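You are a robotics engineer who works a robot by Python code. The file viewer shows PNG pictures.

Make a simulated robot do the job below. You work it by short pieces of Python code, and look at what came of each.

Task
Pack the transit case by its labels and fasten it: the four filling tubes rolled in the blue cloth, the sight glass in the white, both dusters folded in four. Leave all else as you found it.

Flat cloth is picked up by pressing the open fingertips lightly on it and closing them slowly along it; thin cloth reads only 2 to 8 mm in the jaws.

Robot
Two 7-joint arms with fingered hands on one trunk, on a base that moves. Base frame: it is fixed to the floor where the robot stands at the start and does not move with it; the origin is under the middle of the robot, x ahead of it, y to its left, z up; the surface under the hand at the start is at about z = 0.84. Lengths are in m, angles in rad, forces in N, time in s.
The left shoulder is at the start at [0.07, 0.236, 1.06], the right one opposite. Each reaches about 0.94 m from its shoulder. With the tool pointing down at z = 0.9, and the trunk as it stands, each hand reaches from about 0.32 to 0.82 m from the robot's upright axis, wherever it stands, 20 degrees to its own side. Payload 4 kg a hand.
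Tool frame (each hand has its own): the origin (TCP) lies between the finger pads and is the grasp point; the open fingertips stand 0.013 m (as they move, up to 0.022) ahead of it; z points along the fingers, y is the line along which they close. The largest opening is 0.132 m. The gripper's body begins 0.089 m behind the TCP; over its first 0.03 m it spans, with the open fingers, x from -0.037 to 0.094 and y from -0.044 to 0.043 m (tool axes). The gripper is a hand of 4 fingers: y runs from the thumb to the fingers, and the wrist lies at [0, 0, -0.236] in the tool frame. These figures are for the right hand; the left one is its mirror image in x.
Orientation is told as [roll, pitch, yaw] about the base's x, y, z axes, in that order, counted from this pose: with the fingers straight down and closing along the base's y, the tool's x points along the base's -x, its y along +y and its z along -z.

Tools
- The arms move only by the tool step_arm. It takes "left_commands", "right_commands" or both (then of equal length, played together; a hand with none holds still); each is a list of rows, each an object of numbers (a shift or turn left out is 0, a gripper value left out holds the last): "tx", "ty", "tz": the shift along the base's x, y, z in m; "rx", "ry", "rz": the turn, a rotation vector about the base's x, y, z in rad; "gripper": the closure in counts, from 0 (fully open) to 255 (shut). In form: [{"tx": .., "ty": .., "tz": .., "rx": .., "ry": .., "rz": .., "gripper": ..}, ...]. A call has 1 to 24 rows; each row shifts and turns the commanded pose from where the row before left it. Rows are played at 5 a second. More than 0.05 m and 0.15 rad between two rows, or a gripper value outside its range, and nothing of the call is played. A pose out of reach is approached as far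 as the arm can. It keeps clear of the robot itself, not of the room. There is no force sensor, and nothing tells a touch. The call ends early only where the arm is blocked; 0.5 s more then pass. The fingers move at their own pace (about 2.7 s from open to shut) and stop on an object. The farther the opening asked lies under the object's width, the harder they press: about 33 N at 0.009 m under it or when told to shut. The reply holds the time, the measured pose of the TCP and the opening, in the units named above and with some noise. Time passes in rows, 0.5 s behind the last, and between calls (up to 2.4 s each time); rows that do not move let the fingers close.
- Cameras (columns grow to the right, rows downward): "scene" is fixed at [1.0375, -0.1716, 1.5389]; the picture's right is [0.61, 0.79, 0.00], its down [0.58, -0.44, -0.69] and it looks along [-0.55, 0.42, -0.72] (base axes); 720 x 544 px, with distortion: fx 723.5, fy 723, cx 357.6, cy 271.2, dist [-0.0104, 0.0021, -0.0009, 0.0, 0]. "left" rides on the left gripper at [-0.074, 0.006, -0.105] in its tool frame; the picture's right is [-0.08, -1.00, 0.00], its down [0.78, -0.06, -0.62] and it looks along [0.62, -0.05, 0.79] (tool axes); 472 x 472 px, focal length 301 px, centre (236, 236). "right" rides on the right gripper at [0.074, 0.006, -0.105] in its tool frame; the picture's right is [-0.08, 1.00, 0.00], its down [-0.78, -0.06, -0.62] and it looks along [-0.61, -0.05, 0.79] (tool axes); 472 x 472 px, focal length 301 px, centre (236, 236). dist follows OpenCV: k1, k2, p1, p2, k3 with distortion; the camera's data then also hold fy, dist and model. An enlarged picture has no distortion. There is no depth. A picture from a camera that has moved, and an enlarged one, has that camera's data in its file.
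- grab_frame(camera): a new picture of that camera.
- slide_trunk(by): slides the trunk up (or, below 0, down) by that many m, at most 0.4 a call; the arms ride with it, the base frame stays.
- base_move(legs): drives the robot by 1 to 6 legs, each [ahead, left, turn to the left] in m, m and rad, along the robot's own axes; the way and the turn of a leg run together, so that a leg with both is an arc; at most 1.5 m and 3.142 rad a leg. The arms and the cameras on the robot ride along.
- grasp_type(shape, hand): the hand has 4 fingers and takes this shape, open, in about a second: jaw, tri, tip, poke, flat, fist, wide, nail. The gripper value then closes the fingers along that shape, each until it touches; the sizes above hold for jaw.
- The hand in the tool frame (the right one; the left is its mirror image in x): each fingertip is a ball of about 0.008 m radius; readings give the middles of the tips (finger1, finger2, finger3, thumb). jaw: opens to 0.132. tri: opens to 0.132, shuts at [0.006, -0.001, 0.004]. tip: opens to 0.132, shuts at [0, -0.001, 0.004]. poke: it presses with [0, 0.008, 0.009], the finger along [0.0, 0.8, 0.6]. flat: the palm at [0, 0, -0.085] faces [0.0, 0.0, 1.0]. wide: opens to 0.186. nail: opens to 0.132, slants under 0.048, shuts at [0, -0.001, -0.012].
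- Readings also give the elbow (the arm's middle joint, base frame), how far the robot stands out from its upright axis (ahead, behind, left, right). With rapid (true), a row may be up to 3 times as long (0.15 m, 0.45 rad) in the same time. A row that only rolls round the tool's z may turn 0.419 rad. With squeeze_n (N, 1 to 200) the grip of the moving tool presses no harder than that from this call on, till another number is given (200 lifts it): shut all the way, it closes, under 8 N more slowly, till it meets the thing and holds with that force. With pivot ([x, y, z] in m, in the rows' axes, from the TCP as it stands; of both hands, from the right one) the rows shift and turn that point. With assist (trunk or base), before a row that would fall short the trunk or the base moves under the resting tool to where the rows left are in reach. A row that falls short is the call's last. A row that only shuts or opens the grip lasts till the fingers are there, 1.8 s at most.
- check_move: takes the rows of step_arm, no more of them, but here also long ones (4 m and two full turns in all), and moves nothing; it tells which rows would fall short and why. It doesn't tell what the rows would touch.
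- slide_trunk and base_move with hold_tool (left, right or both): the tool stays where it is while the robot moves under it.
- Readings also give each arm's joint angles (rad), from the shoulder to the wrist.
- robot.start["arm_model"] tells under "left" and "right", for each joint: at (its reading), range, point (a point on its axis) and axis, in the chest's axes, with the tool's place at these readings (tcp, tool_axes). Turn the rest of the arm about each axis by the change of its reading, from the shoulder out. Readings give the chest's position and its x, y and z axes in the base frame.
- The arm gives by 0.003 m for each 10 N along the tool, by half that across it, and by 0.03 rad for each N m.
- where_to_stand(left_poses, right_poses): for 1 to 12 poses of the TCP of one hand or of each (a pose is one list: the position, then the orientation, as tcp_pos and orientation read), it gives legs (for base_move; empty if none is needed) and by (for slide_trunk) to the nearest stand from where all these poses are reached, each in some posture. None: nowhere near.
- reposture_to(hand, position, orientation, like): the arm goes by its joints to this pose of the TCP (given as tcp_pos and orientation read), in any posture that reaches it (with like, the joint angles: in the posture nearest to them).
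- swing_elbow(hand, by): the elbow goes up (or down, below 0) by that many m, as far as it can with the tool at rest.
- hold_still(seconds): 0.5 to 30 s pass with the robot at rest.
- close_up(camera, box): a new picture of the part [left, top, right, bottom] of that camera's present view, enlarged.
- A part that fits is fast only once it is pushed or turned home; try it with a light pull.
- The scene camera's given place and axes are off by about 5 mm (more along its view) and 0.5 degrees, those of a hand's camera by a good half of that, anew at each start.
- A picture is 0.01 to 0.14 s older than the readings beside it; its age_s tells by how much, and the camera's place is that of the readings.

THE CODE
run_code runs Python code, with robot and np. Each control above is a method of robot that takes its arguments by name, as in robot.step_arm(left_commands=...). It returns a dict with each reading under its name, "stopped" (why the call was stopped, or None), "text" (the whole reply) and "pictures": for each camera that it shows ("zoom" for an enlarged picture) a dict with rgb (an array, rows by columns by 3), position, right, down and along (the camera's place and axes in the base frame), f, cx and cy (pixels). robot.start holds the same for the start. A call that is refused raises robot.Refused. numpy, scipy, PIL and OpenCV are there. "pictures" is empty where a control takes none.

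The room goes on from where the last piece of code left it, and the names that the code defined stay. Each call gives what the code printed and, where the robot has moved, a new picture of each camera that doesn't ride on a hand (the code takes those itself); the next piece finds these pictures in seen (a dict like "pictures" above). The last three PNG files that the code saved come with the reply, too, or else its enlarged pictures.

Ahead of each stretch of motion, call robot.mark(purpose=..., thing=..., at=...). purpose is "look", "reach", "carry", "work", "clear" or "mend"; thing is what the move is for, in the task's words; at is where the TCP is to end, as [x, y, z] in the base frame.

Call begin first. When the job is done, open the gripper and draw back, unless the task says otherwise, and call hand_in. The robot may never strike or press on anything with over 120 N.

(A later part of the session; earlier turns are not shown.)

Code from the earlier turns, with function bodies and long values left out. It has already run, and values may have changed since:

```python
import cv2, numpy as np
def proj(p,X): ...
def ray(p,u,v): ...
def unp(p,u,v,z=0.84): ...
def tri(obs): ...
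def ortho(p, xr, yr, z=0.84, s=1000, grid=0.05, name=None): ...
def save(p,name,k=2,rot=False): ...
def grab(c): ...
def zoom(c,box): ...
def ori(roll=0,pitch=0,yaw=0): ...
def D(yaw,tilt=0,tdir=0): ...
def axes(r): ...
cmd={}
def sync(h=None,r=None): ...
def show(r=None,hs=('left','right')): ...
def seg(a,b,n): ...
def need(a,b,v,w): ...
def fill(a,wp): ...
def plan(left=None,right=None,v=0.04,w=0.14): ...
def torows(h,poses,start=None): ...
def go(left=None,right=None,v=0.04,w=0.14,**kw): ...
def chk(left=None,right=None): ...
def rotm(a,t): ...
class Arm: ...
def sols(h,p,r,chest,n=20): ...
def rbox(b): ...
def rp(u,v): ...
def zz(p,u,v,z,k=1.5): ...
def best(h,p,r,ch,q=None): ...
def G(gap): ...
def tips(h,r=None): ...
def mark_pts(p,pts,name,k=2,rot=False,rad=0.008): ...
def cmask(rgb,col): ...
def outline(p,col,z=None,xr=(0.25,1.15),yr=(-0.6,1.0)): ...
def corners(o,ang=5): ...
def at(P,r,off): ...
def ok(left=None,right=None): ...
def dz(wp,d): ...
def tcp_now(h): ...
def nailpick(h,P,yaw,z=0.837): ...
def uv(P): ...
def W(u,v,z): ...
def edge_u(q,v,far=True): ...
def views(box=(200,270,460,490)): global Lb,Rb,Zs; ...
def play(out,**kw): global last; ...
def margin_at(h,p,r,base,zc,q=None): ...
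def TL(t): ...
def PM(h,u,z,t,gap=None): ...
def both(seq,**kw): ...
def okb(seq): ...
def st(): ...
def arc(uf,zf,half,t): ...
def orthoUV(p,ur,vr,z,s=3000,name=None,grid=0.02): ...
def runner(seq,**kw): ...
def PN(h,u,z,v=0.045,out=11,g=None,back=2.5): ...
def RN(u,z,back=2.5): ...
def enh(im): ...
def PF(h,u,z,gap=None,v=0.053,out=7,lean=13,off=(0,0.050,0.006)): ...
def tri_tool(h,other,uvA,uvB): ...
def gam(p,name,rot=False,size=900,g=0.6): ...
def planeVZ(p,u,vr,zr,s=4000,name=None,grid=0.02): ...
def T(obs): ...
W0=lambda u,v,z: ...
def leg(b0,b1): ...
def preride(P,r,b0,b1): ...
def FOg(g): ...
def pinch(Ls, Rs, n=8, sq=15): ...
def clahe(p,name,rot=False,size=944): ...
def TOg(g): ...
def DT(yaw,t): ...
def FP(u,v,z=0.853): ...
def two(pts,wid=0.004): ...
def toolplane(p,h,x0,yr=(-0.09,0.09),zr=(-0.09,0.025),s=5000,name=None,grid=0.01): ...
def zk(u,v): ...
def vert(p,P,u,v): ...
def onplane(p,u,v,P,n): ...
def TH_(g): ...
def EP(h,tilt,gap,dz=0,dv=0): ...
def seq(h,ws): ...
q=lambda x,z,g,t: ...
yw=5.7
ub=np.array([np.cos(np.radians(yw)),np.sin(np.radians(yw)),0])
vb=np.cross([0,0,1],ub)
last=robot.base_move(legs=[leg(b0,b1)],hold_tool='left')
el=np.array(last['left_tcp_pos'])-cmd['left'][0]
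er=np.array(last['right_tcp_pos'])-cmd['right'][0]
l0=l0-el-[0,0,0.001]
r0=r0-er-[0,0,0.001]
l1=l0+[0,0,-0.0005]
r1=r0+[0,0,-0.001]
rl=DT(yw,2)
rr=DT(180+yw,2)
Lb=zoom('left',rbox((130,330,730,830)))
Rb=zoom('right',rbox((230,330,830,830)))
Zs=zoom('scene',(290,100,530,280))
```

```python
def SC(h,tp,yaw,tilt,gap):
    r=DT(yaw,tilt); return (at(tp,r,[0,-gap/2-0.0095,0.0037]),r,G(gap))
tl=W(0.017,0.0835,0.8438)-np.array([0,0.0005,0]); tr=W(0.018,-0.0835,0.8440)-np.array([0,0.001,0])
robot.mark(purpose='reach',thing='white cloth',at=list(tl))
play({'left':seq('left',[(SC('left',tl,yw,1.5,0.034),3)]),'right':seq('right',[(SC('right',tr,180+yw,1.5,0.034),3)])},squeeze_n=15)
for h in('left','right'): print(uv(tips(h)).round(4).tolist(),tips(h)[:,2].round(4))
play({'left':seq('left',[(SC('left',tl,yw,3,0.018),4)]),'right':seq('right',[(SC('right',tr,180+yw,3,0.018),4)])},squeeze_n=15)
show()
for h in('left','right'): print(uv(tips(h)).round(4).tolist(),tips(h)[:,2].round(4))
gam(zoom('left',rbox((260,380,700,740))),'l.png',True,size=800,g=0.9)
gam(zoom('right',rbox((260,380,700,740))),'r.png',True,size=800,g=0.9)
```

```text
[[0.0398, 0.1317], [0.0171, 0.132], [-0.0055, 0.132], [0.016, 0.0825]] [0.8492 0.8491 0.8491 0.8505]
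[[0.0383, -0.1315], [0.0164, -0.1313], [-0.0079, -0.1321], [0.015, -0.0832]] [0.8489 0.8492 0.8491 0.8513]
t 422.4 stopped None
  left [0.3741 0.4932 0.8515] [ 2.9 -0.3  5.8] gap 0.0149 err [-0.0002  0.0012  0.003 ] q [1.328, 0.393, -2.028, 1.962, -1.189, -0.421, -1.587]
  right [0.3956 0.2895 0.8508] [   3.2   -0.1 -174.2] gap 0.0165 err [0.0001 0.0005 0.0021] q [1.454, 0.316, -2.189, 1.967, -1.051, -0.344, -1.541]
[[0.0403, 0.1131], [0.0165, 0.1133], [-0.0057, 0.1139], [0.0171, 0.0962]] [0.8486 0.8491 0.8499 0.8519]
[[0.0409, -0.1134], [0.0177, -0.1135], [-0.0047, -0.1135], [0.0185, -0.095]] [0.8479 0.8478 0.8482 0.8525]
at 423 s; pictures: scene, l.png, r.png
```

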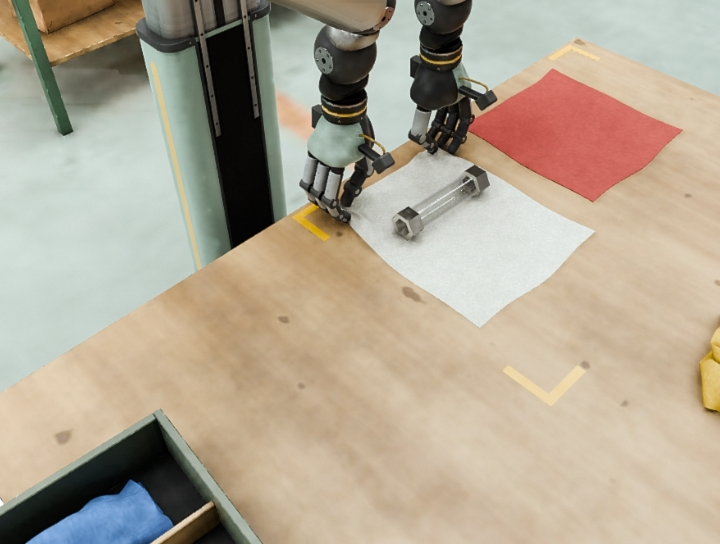

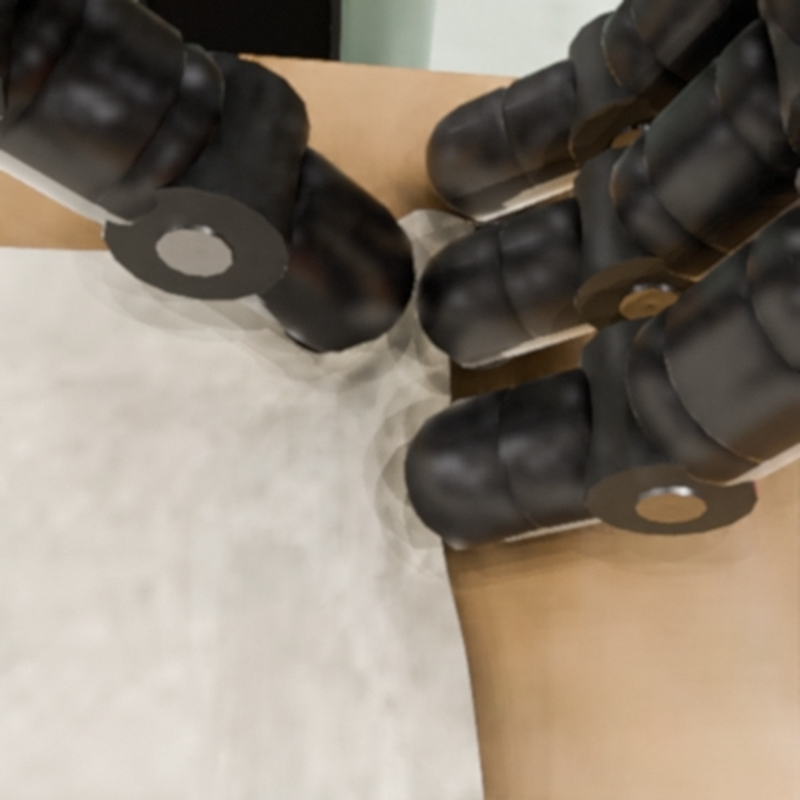

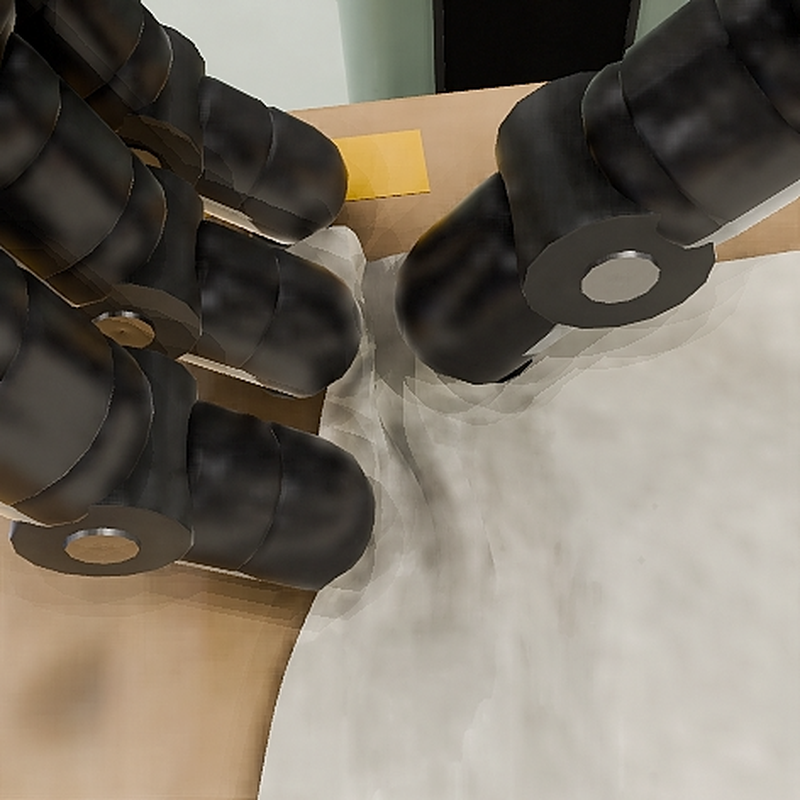

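```python
tl=W(0.018,0.0655,0.8438)-np.array([0,0.0005,0]); tr=W(0.019,-0.0655,0.8440)-np.array([0,0.001,0])
robot.mark(purpose='mend',thing='white cloth',at=list(tl))
up=np.array([0,0,0.015])
def RE(h,tp,yaw):
    c=cmd[h]; return seq(h,[((c[0]+[0,0,0.013],c[1],G(0.026)),1),(SC(h,tp+up,yaw,1.2,0.052),3),(SC(h,tp+up*0.8,yaw,1.2,0.052),1),(SC(h,tp,yaw,1.2,0.052),2)])
play({'left':RE('left',tl,yw),'right':RE('right',tr,180+yw)},squeeze_n=15)
for h in('left','right'): print(uv(tips(h)).round(4).tolist(),tips(h)[:,2].round(4))
a=zoom('left',rbox((200,380,740,740))); b=zoom('right',rbox((200,380,740,740)))
play({'left':seq('left',[(SC('left',tl,yw,2.5,0.026),6)]),'right':seq('right',[(SC('right',tr,180+yw,2.5,0.026),6)])},squeeze_n=15)
show()
for h in('left','right'): print(uv(tips(h)).round(4).tolist(),tips(h)[:,2].round(4))
gam(zoom('left',rbox((260,380,700,740))),'l.png',True,size=800,g=0.9)
gam(zoom('right',rbox((260,380,700,740))),'r.png',True,size=800,g=0.9)
```

```text
[[0.0415, 0.1338], [0.0187, 0.1336], [-0.0047, 0.1335], [0.0188, 0.0676]] [0.8507 0.8492 0.8498 0.8523]
[[0.0406, -0.1335], [0.0172, -0.1354], [-0.0054, -0.1352], [0.0165, -0.0675]] [0.8496 0.8502 0.8503 0.8503]
t 426.7 stopped None
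  left [0.3775 0.4789 0.8509] [ 2.5 -0.2  5.6] gap 0.0207 err [0.0008 0.0007 0.0024] q [1.321, 0.36, -2.012, 1.937, -1.196, -0.41, -1.58]
  right [0.3955 0.3026 0.8526] [   2.7    0.1 -174.2] gap 0.0196 err [ 0.0004 -0.0004  0.0039] q [1.445, 0.29, -2.171, 1.95, -1.058, -0.339, -1.531]
[[0.0418, 0.1034], [0.0193, 0.105], [-0.0038, 0.1051], [0.0179, 0.0764]] [0.8479 0.8477 0.8471 0.8499]
[[0.0424, -0.1055], [0.0196, -0.1049], [-0.004, -0.1051], [0.0184, -0.0782]] [0.8493 0.8488 0.8491 0.8523]
at 427 s; pictures: scene, l.png, r.png
```

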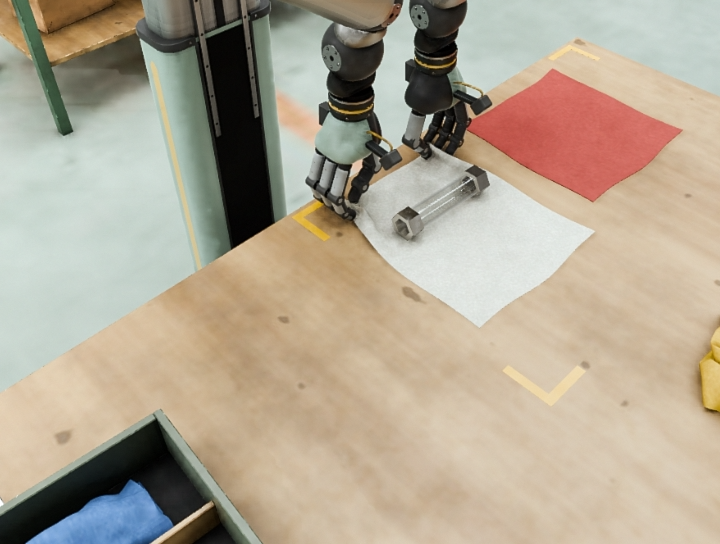

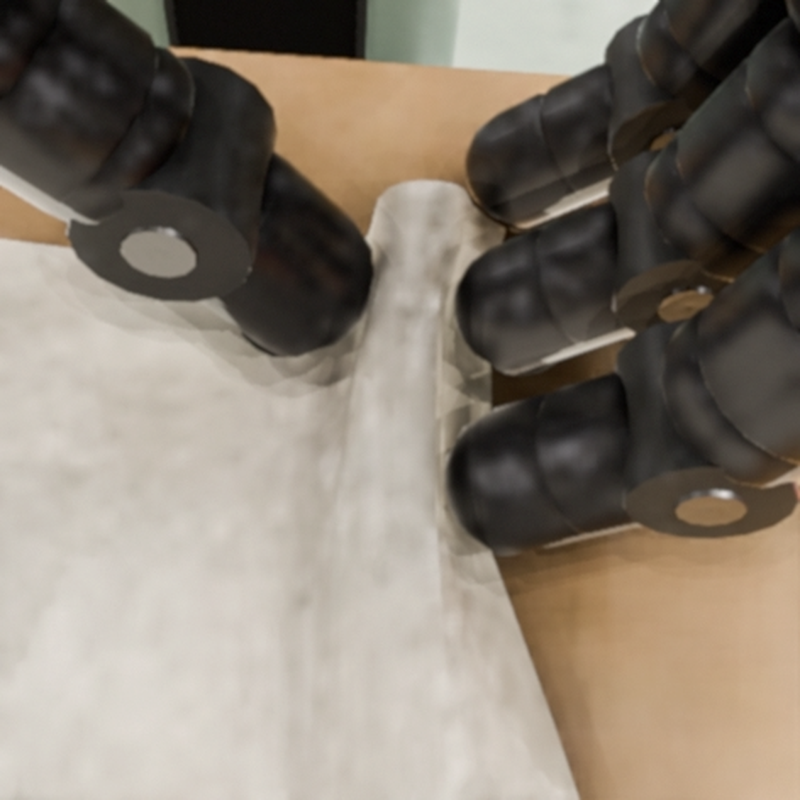

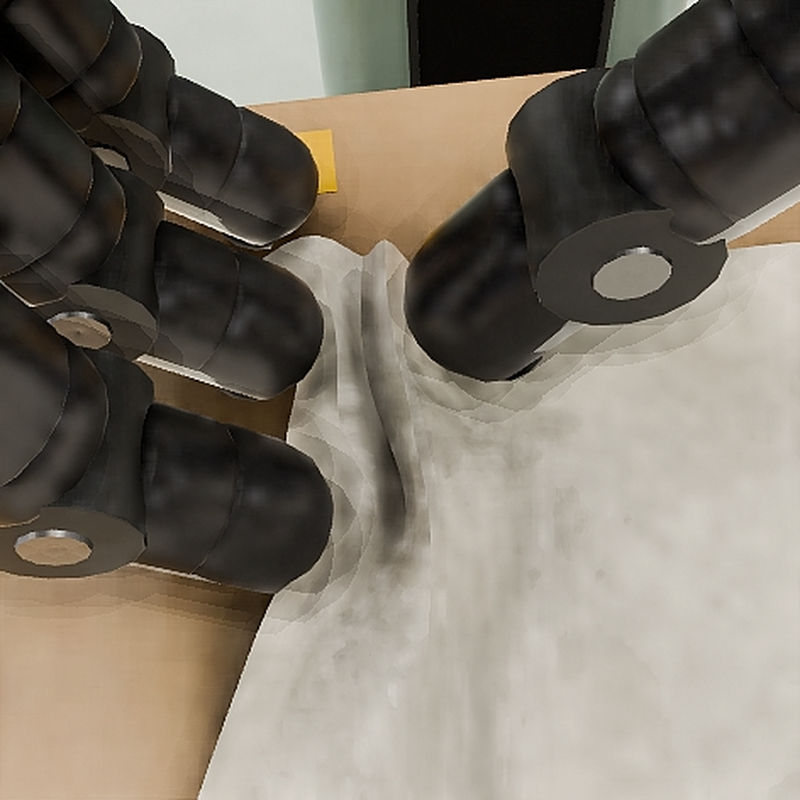

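```python
sl=SC('left',tl+0.004*vb,yw,3,0.008); sr=SC('right',tr-0.004*vb,180+yw,3,0.008)
pinch((sl[0],sl[1]),(sr[0],sr[1]),n=4)
show()
for h in('left','right'): print(uv(tips(h)).round(4).tolist(),tips(h)[:,2].round(4))
gam(zoom('left',rbox((260,380,700,740))),'l.png',True,size=800,g=0.9)
gam(zoom('right',rbox((260,380,700,740))),'r.png',True,size=800,g=0.9)
```

```text
t 428.6 stopped None
  left [0.3782 0.475  0.8524] [ 3.  -0.2  5.7] gap 0.0071 err [0.001  0.0018 0.0042] q [1.321, 0.335, -2.009, 1.922, -1.211, -0.401, -1.564]
  right [0.3955 0.3091 0.8508] [   3.1    0.1 -174.1] gap 0.0074 err [0.0009 0.0011 0.0024] q [1.442, 0.269, -2.164, 1.937, -1.07, -0.335, -1.517]
[[0.0418, 0.0901], [0.0195, 0.0978], [-0.0041, 0.0909], [0.019, 0.0809]] [0.85   0.8487 0.851  0.8535]
[[0.0435, -0.089], [0.02, -0.0976], [-0.0038, -0.0889], [0.0202, -0.0794]] [0.8478 0.8479 0.8489 0.8516]
at 429 s; pictures: scene, l.png, r.png
```

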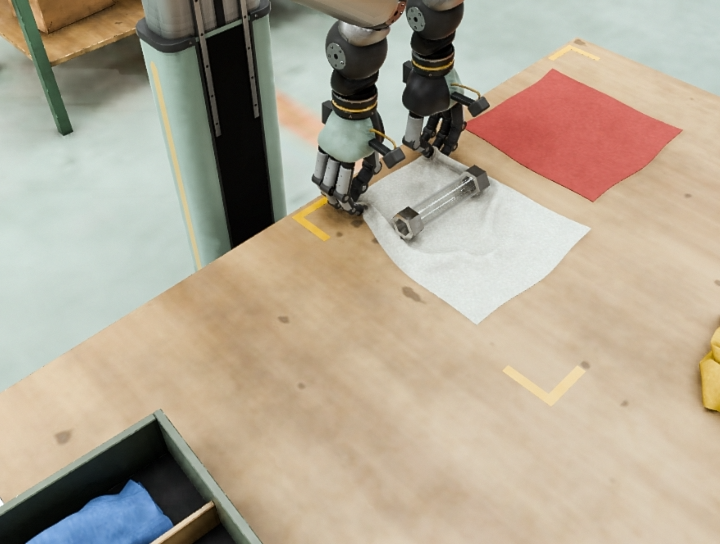

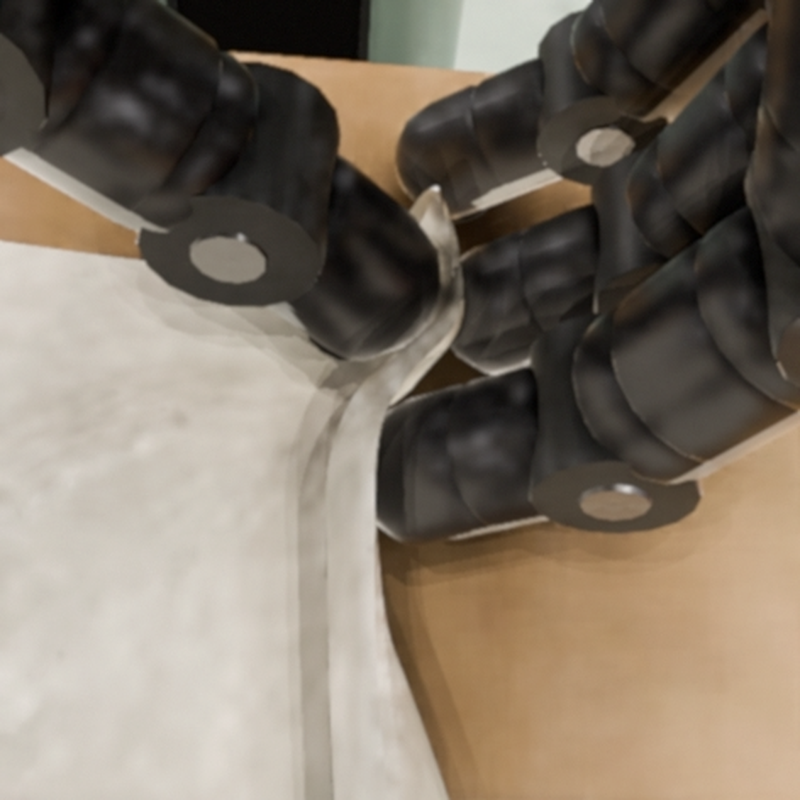

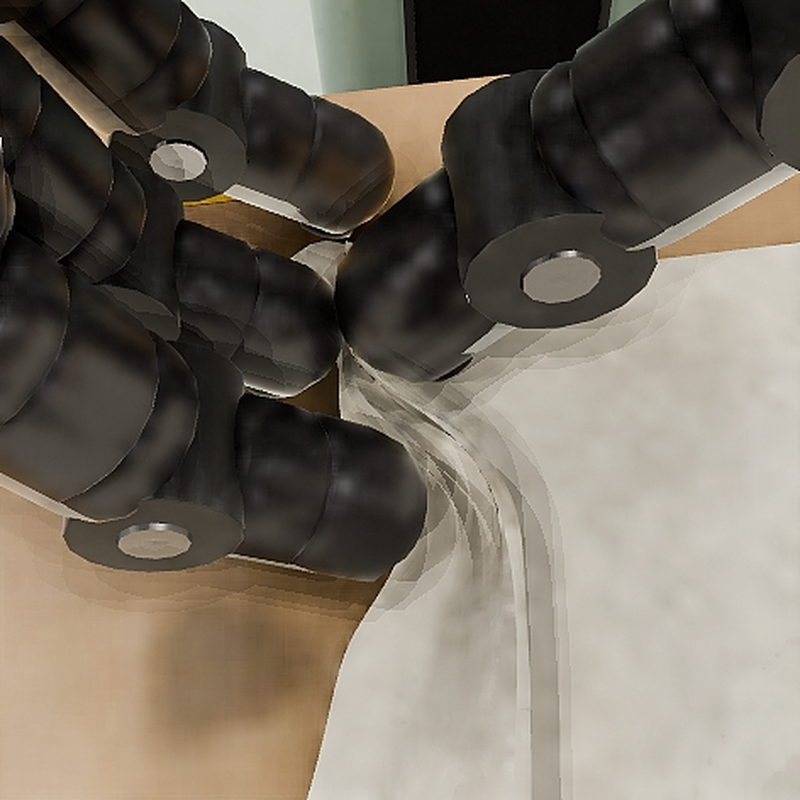

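```python
robot.mark(purpose='work',thing='white cloth',at=list(W(0.16,0.10,0.87)))
go(left=[(cmd['left'][0]+[0,0,0.02]+0.002*vb+0.002*ub,None,None)],right=[(cmd['right'][0]+[0,0,0.02]-0.002*vb+0.002*ub,None,None)],v=0.007,squeeze_n=15)
show()
gam(zoom('left',rbox((200,380,760,840))),'l.png',True,size=800,g=0.9)
gam(zoom('right',rbox((200,380,760,840))),'r.png',True,size=800,g=0.9)
Zs=zoom('scene',(290,100,610,340)); save(Zs,'z.png',k=1.4)
```

```text
t 430.0 stopped None
  left [0.3787 0.4758 0.8706] [ 2.8 -0.1  5.6] gap 0.0015 err [-0.0003  0.0004  0.0024] q [1.351, 0.353, -1.99, 1.969, -1.237, -0.382, -1.536]
  right [0.3977 0.3063 0.8688] [   2.9   -0.1 -174.1] gap 0.0 err [0.0009 0.0001 0.0004] q [1.475, 0.286, -2.145, 1.977, -1.094, -0.312, -1.496]
at 430 s; pictures: scene, l.png, r.png, z.png
```

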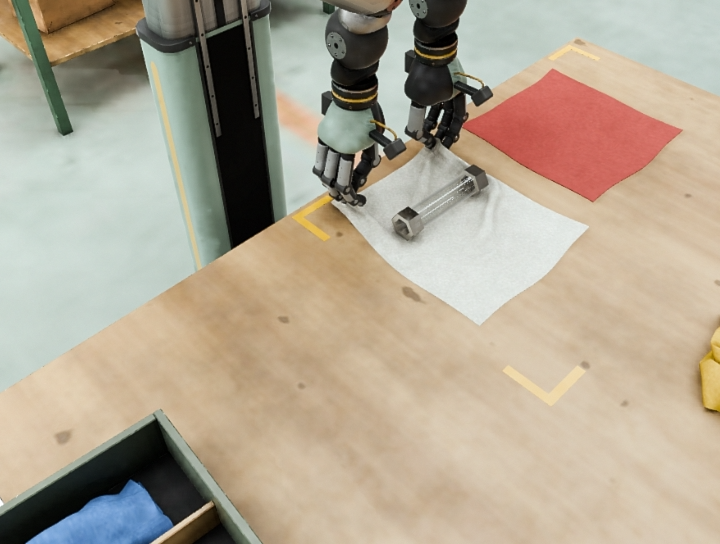

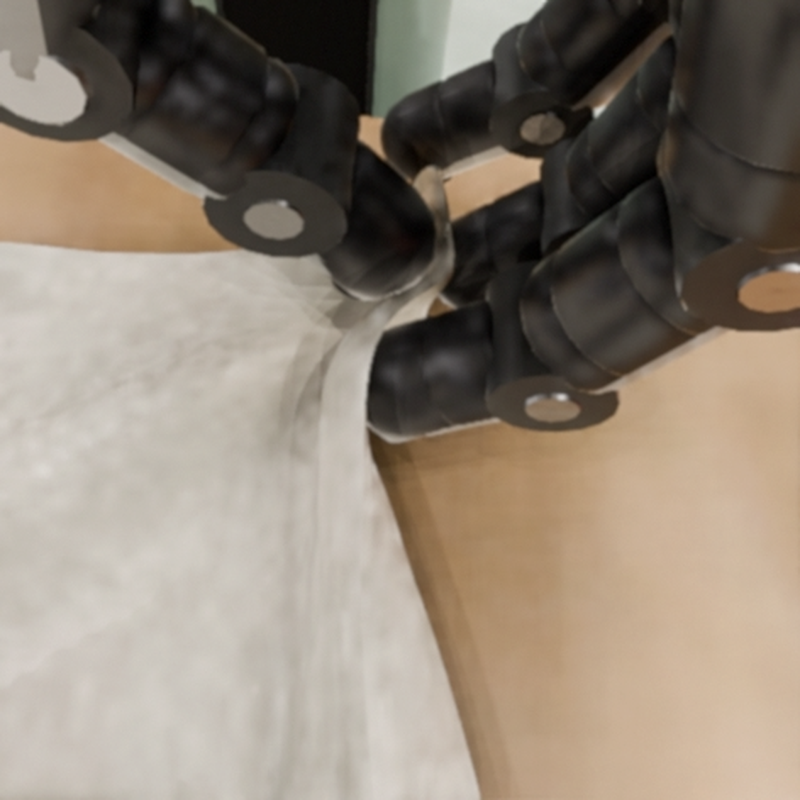

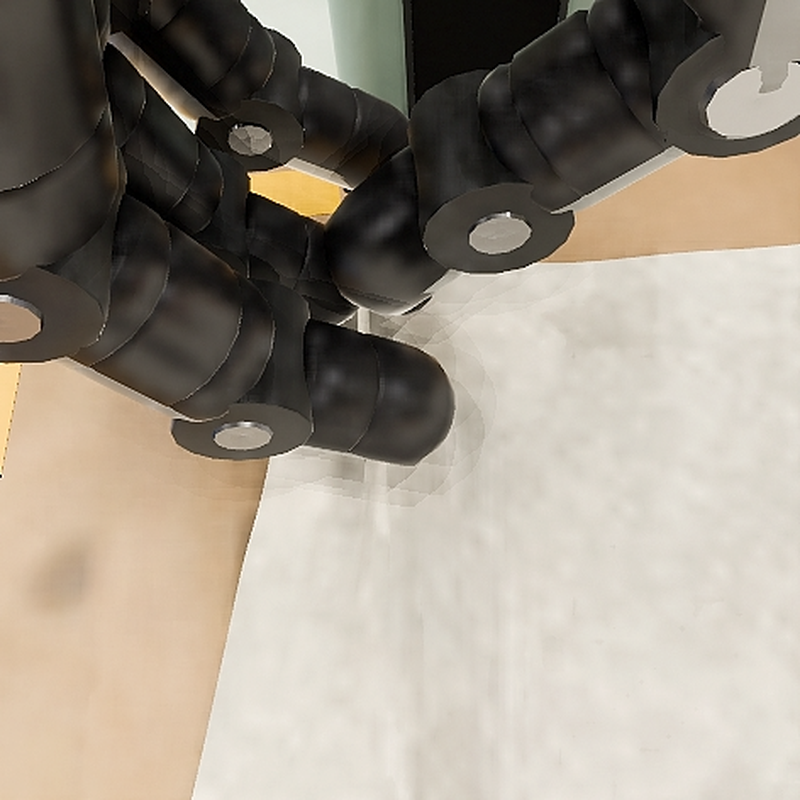

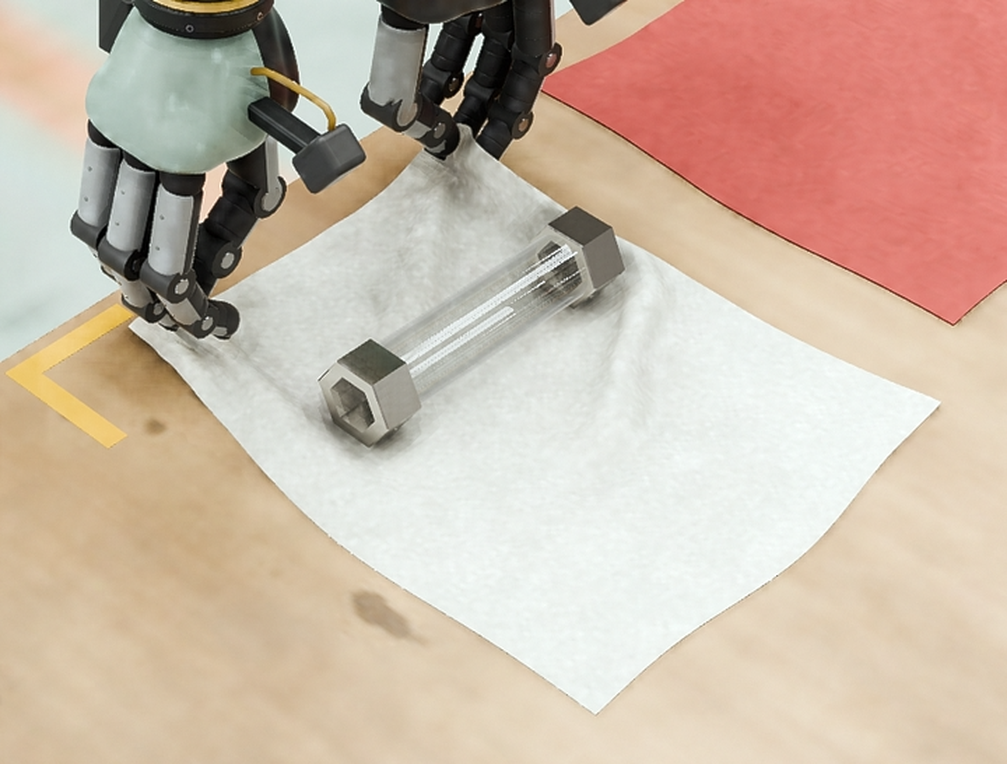

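```python
tr=W(0.019,-0.058,0.8440)-np.array([0,0.001,0])
robot.mark(purpose='mend',thing='white cloth',at=list(tr))
play({'right':seq('right',[(SC('right',tr+[0,0,0.018],180+yw,1.2,0.058),4)])},squeeze_n=15)
show(hs=['right']); print(uv(tips('right')).round(4).tolist(),tips('right')[:,2].round(4))
Rb=zoom('right',rbox((200,330,830,830))); gam(Rb,'l.png',True,size=800,g=1.2)
orthoUV(Rb,(-0.02,0.06),(-0.16,-0.03),0.839,s=6000,name='r.png',grid=0.01)
Zs=zoom('scene',(300,150,430,250)); gam(Zs,'z.png',g=1.2)
```

```text
t 431.3 stopped None
  right [0.3962 0.2961 0.8657] [   1.3    0.1 -174.1] gap 0.0248 err [ 0.0002  0.0017 -0.0008] q [1.471, 0.346, -2.159, 2.007, -1.051, -0.342, -1.545]
[[0.0427, -0.1165], [0.0193, -0.1162], [-0.0032, -0.1173], [0.0191, -0.0741]] [0.8616 0.8599 0.8616 0.8616]
at 432 s; pictures: scene, l.png, r.png, z.png
```

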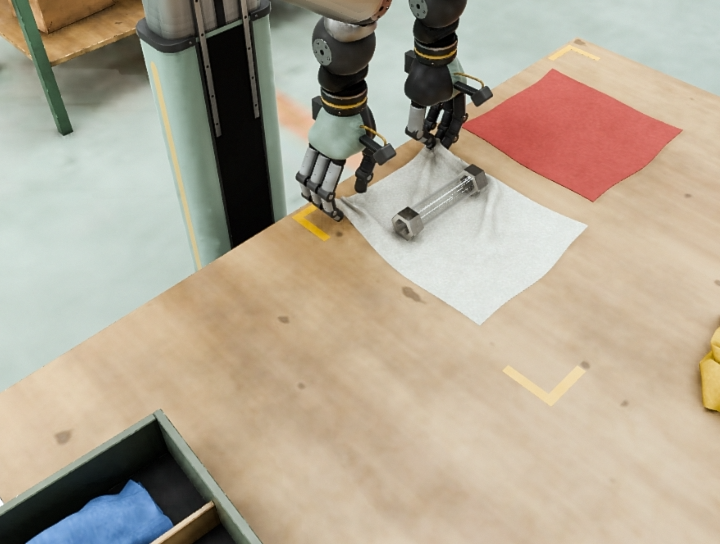

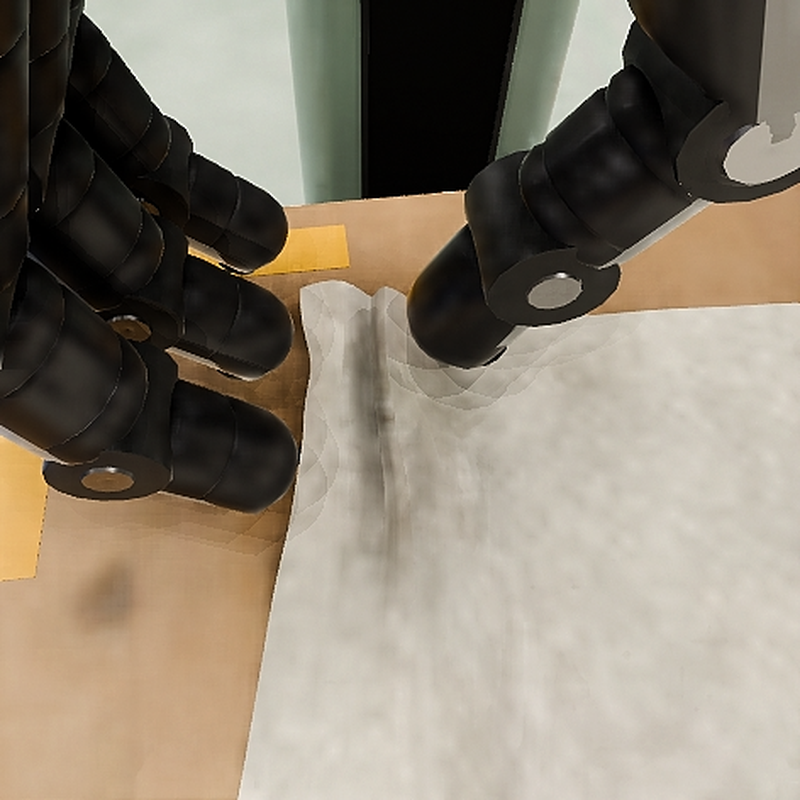

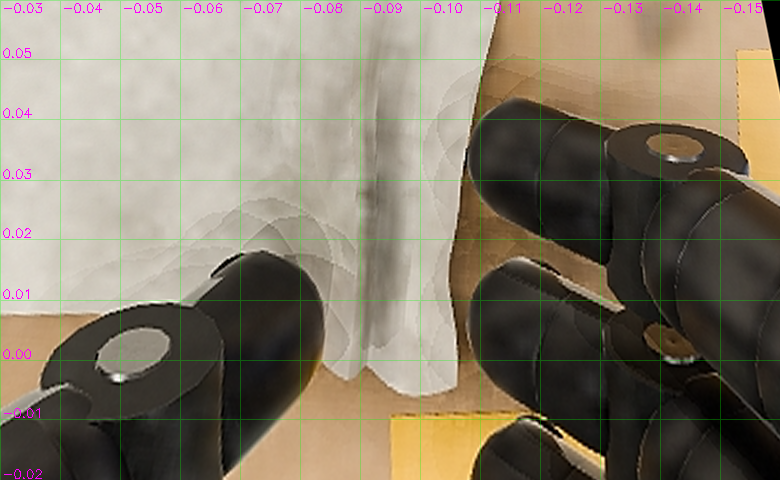

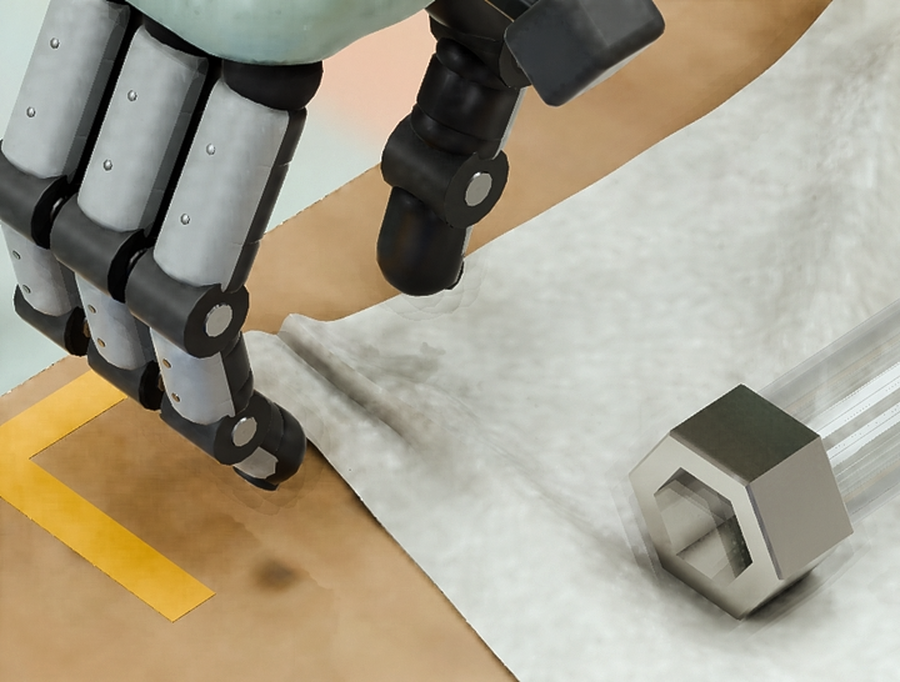

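```python
tr=W(0.021,-0.047,0.8440)-np.array([0,0.001,0])
play({'right':seq('right',[(SC('right',tr+[0,0,0.012],180+yw,1.2,0.052),1),(SC('right',tr,180+yw,1.2,0.052),2)])},squeeze_n=15)
print(uv(tips('right')).round(4).tolist(),tips('right')[:,2].round(4))
gam(zoom('right',rbox((200,380,740,740))),'l.png',True,size=800,g=1.2)
play({'right':seq('right',[(SC('right',tr,180+yw,2.5,0.028),6)])},squeeze_n=15)
show(hs=['right']); print(uv(tips('right')).round(4).tolist(),tips('right')[:,2].round(4))
gam(zoom('right',rbox((260,380,700,740))),'r.png',True,size=800,g=1.2)
```

```text
[[0.0445, -0.1141], [0.0217, -0.1139], [-0.002, -0.1128], [0.0206, -0.0468]] [0.8505 0.849  0.8501 0.8513]
t 434.5 stopped None
  right [0.3953 0.3238 0.853 ] [   2.2    0.  -174.3] gap 0.0237 err [-0.0001  0.0032  0.0043] q [1.44, 0.239, -2.155, 1.916, -1.061, -0.319, -1.504]
[[0.0445, -0.0865], [0.0217, -0.0857], [-0.002, -0.0865], [0.0215, -0.0532]] [0.85   0.8492 0.8491 0.8519]
at 434 s; pictures: scene, l.png, r.png
```

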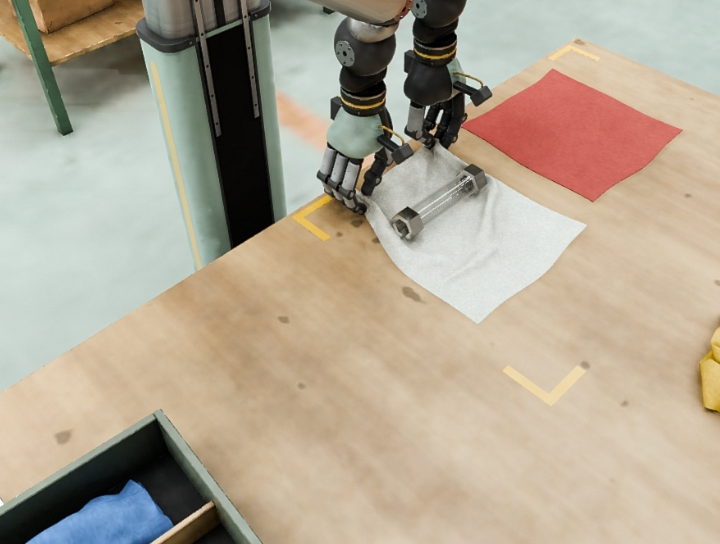

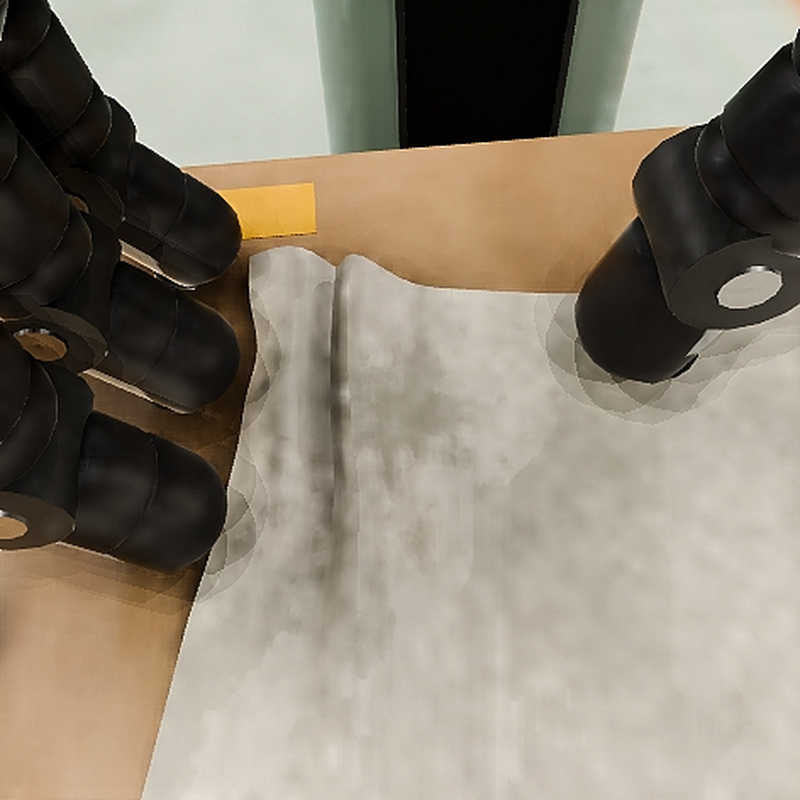

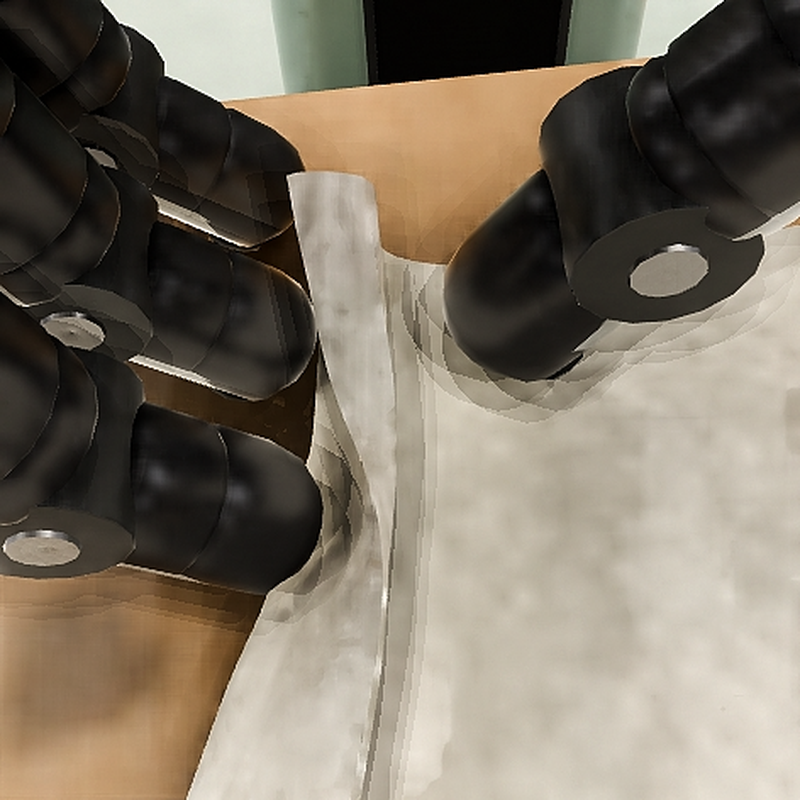

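```python
sr=SC('right',tr-0.008*vb,180+yw,3,0.008)
pinch(None,(sr[0],sr[1]),n=4); show(hs=['right'])
robot.mark(purpose='work',thing='white cloth',at=list(W(0.16,0.10,0.87)))
go(right=[(W(0.023,-0.078,0.868),None,None)],v=0.007,squeeze_n=15)
show()
gam(zoom('right',rbox((200,380,760,840))),'r.png',True,size=800,g=1.2)
Zs=zoom('scene',(290,100,610,340)); save(Zs,'z.png',k=1.4)
print(uv(np.array(last['left_tcp_pos'])),uv(np.array(last['right_tcp_pos'])))
```

```text
t 436.2 stopped None
  right [0.394  0.3271 0.8513] [   2.3   -0.1 -174.3] gap 0.0095 err [-0.0012  0.0045  0.0029] q [1.436, 0.225, -2.154, 1.906, -1.068, -0.316, -1.497]
t 437.5 stopped None
  left [0.3802 0.4747 0.87  ] [2.5 0.  5.7] gap 0.0 err [ 0.0012 -0.0007  0.0018] q [1.349, 0.351, -1.988, 1.967, -1.234, -0.382, -1.538]
  right [0.3976 0.3184 0.8669] [   2.6   -0.1 -174.5] gap 0.0043 err [-0.0005  0.0042 -0.0011] q [1.471, 0.255, -2.142, 1.955, -1.089, -0.304, -1.482]
[0.0211 0.0835] [ 0.0229 -0.0737]
at 438 s; pictures: scene, r.png, z.png
```

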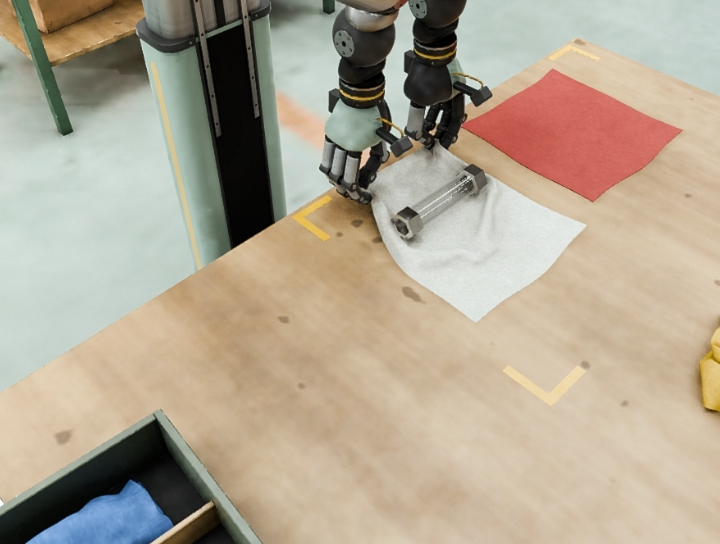

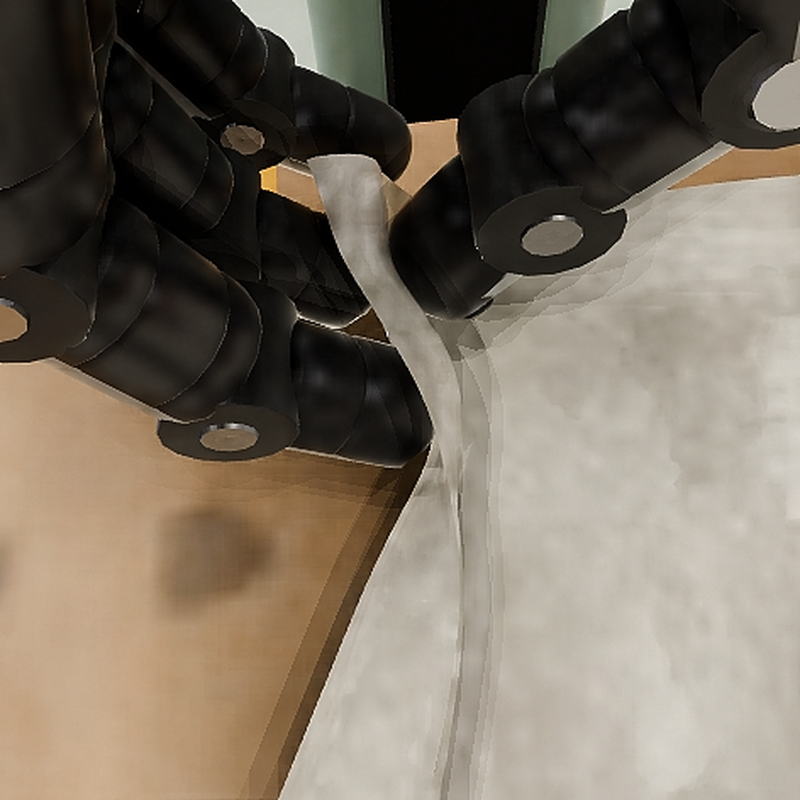

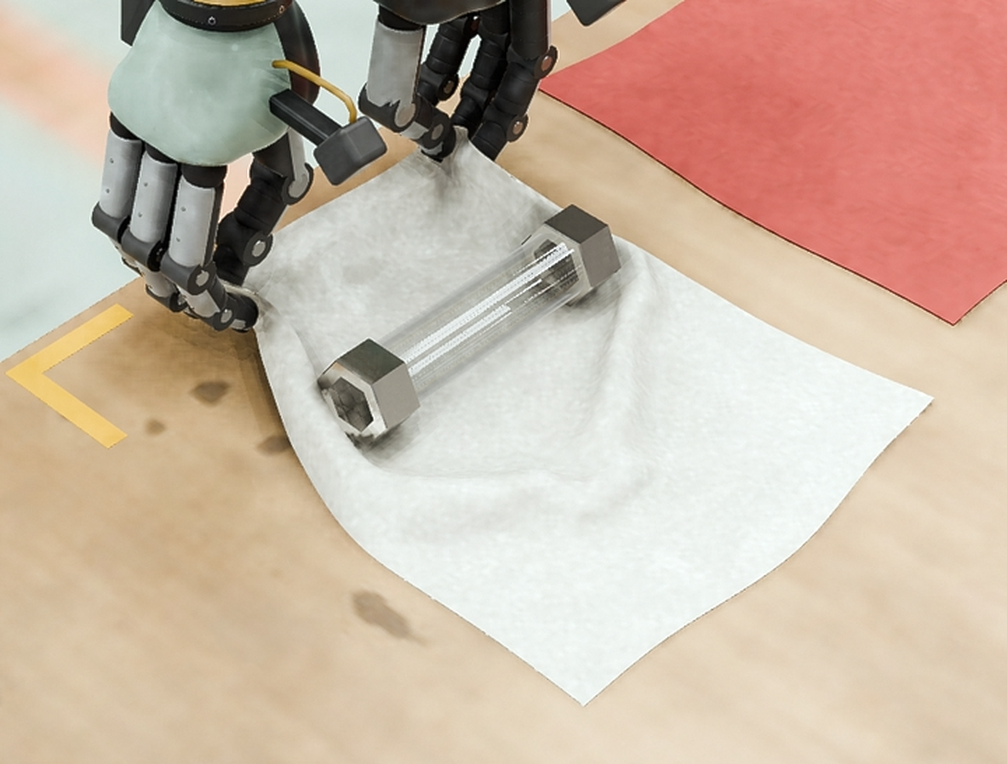

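```python
path=[(0.04,0.895),(0.07,0.916),(0.10,0.922),(0.13,0.914),(0.152,0.897)]
vl=[0.087,0.088,0.089,0.089,0.089]; vr=[-0.084,-0.087,-0.088,-0.089,-0.089]
go(left=[(W(u,v,z),None,None) for (u,z),v in zip(path,vl)],right=[(W(u,v,z),None,None) for (u,z),v in zip(path,vr)],v=0.009,squeeze_n=15)
show(); views((320,120,580,320))
```

```text
t 442.8 stopped None
  left [0.5104 0.489  0.8978] [2.2 0.1 5.4] gap 0.0 err [ 0.0005 -0.0042  0.0008] q [1.501, 0.309, -2.0, 1.63, -1.161, -0.106, -1.827]
  right [0.5267 0.3226 0.8981] [   2.4   -0.2 -174.2] gap 0.0001 err [-0.0009  0.0066  0.0011] q [1.562, 0.272, -2.094, 1.637, -1.086, -0.052, -1.785]
at 443 s; pictures: scene, r.png, l.png, z.png
```

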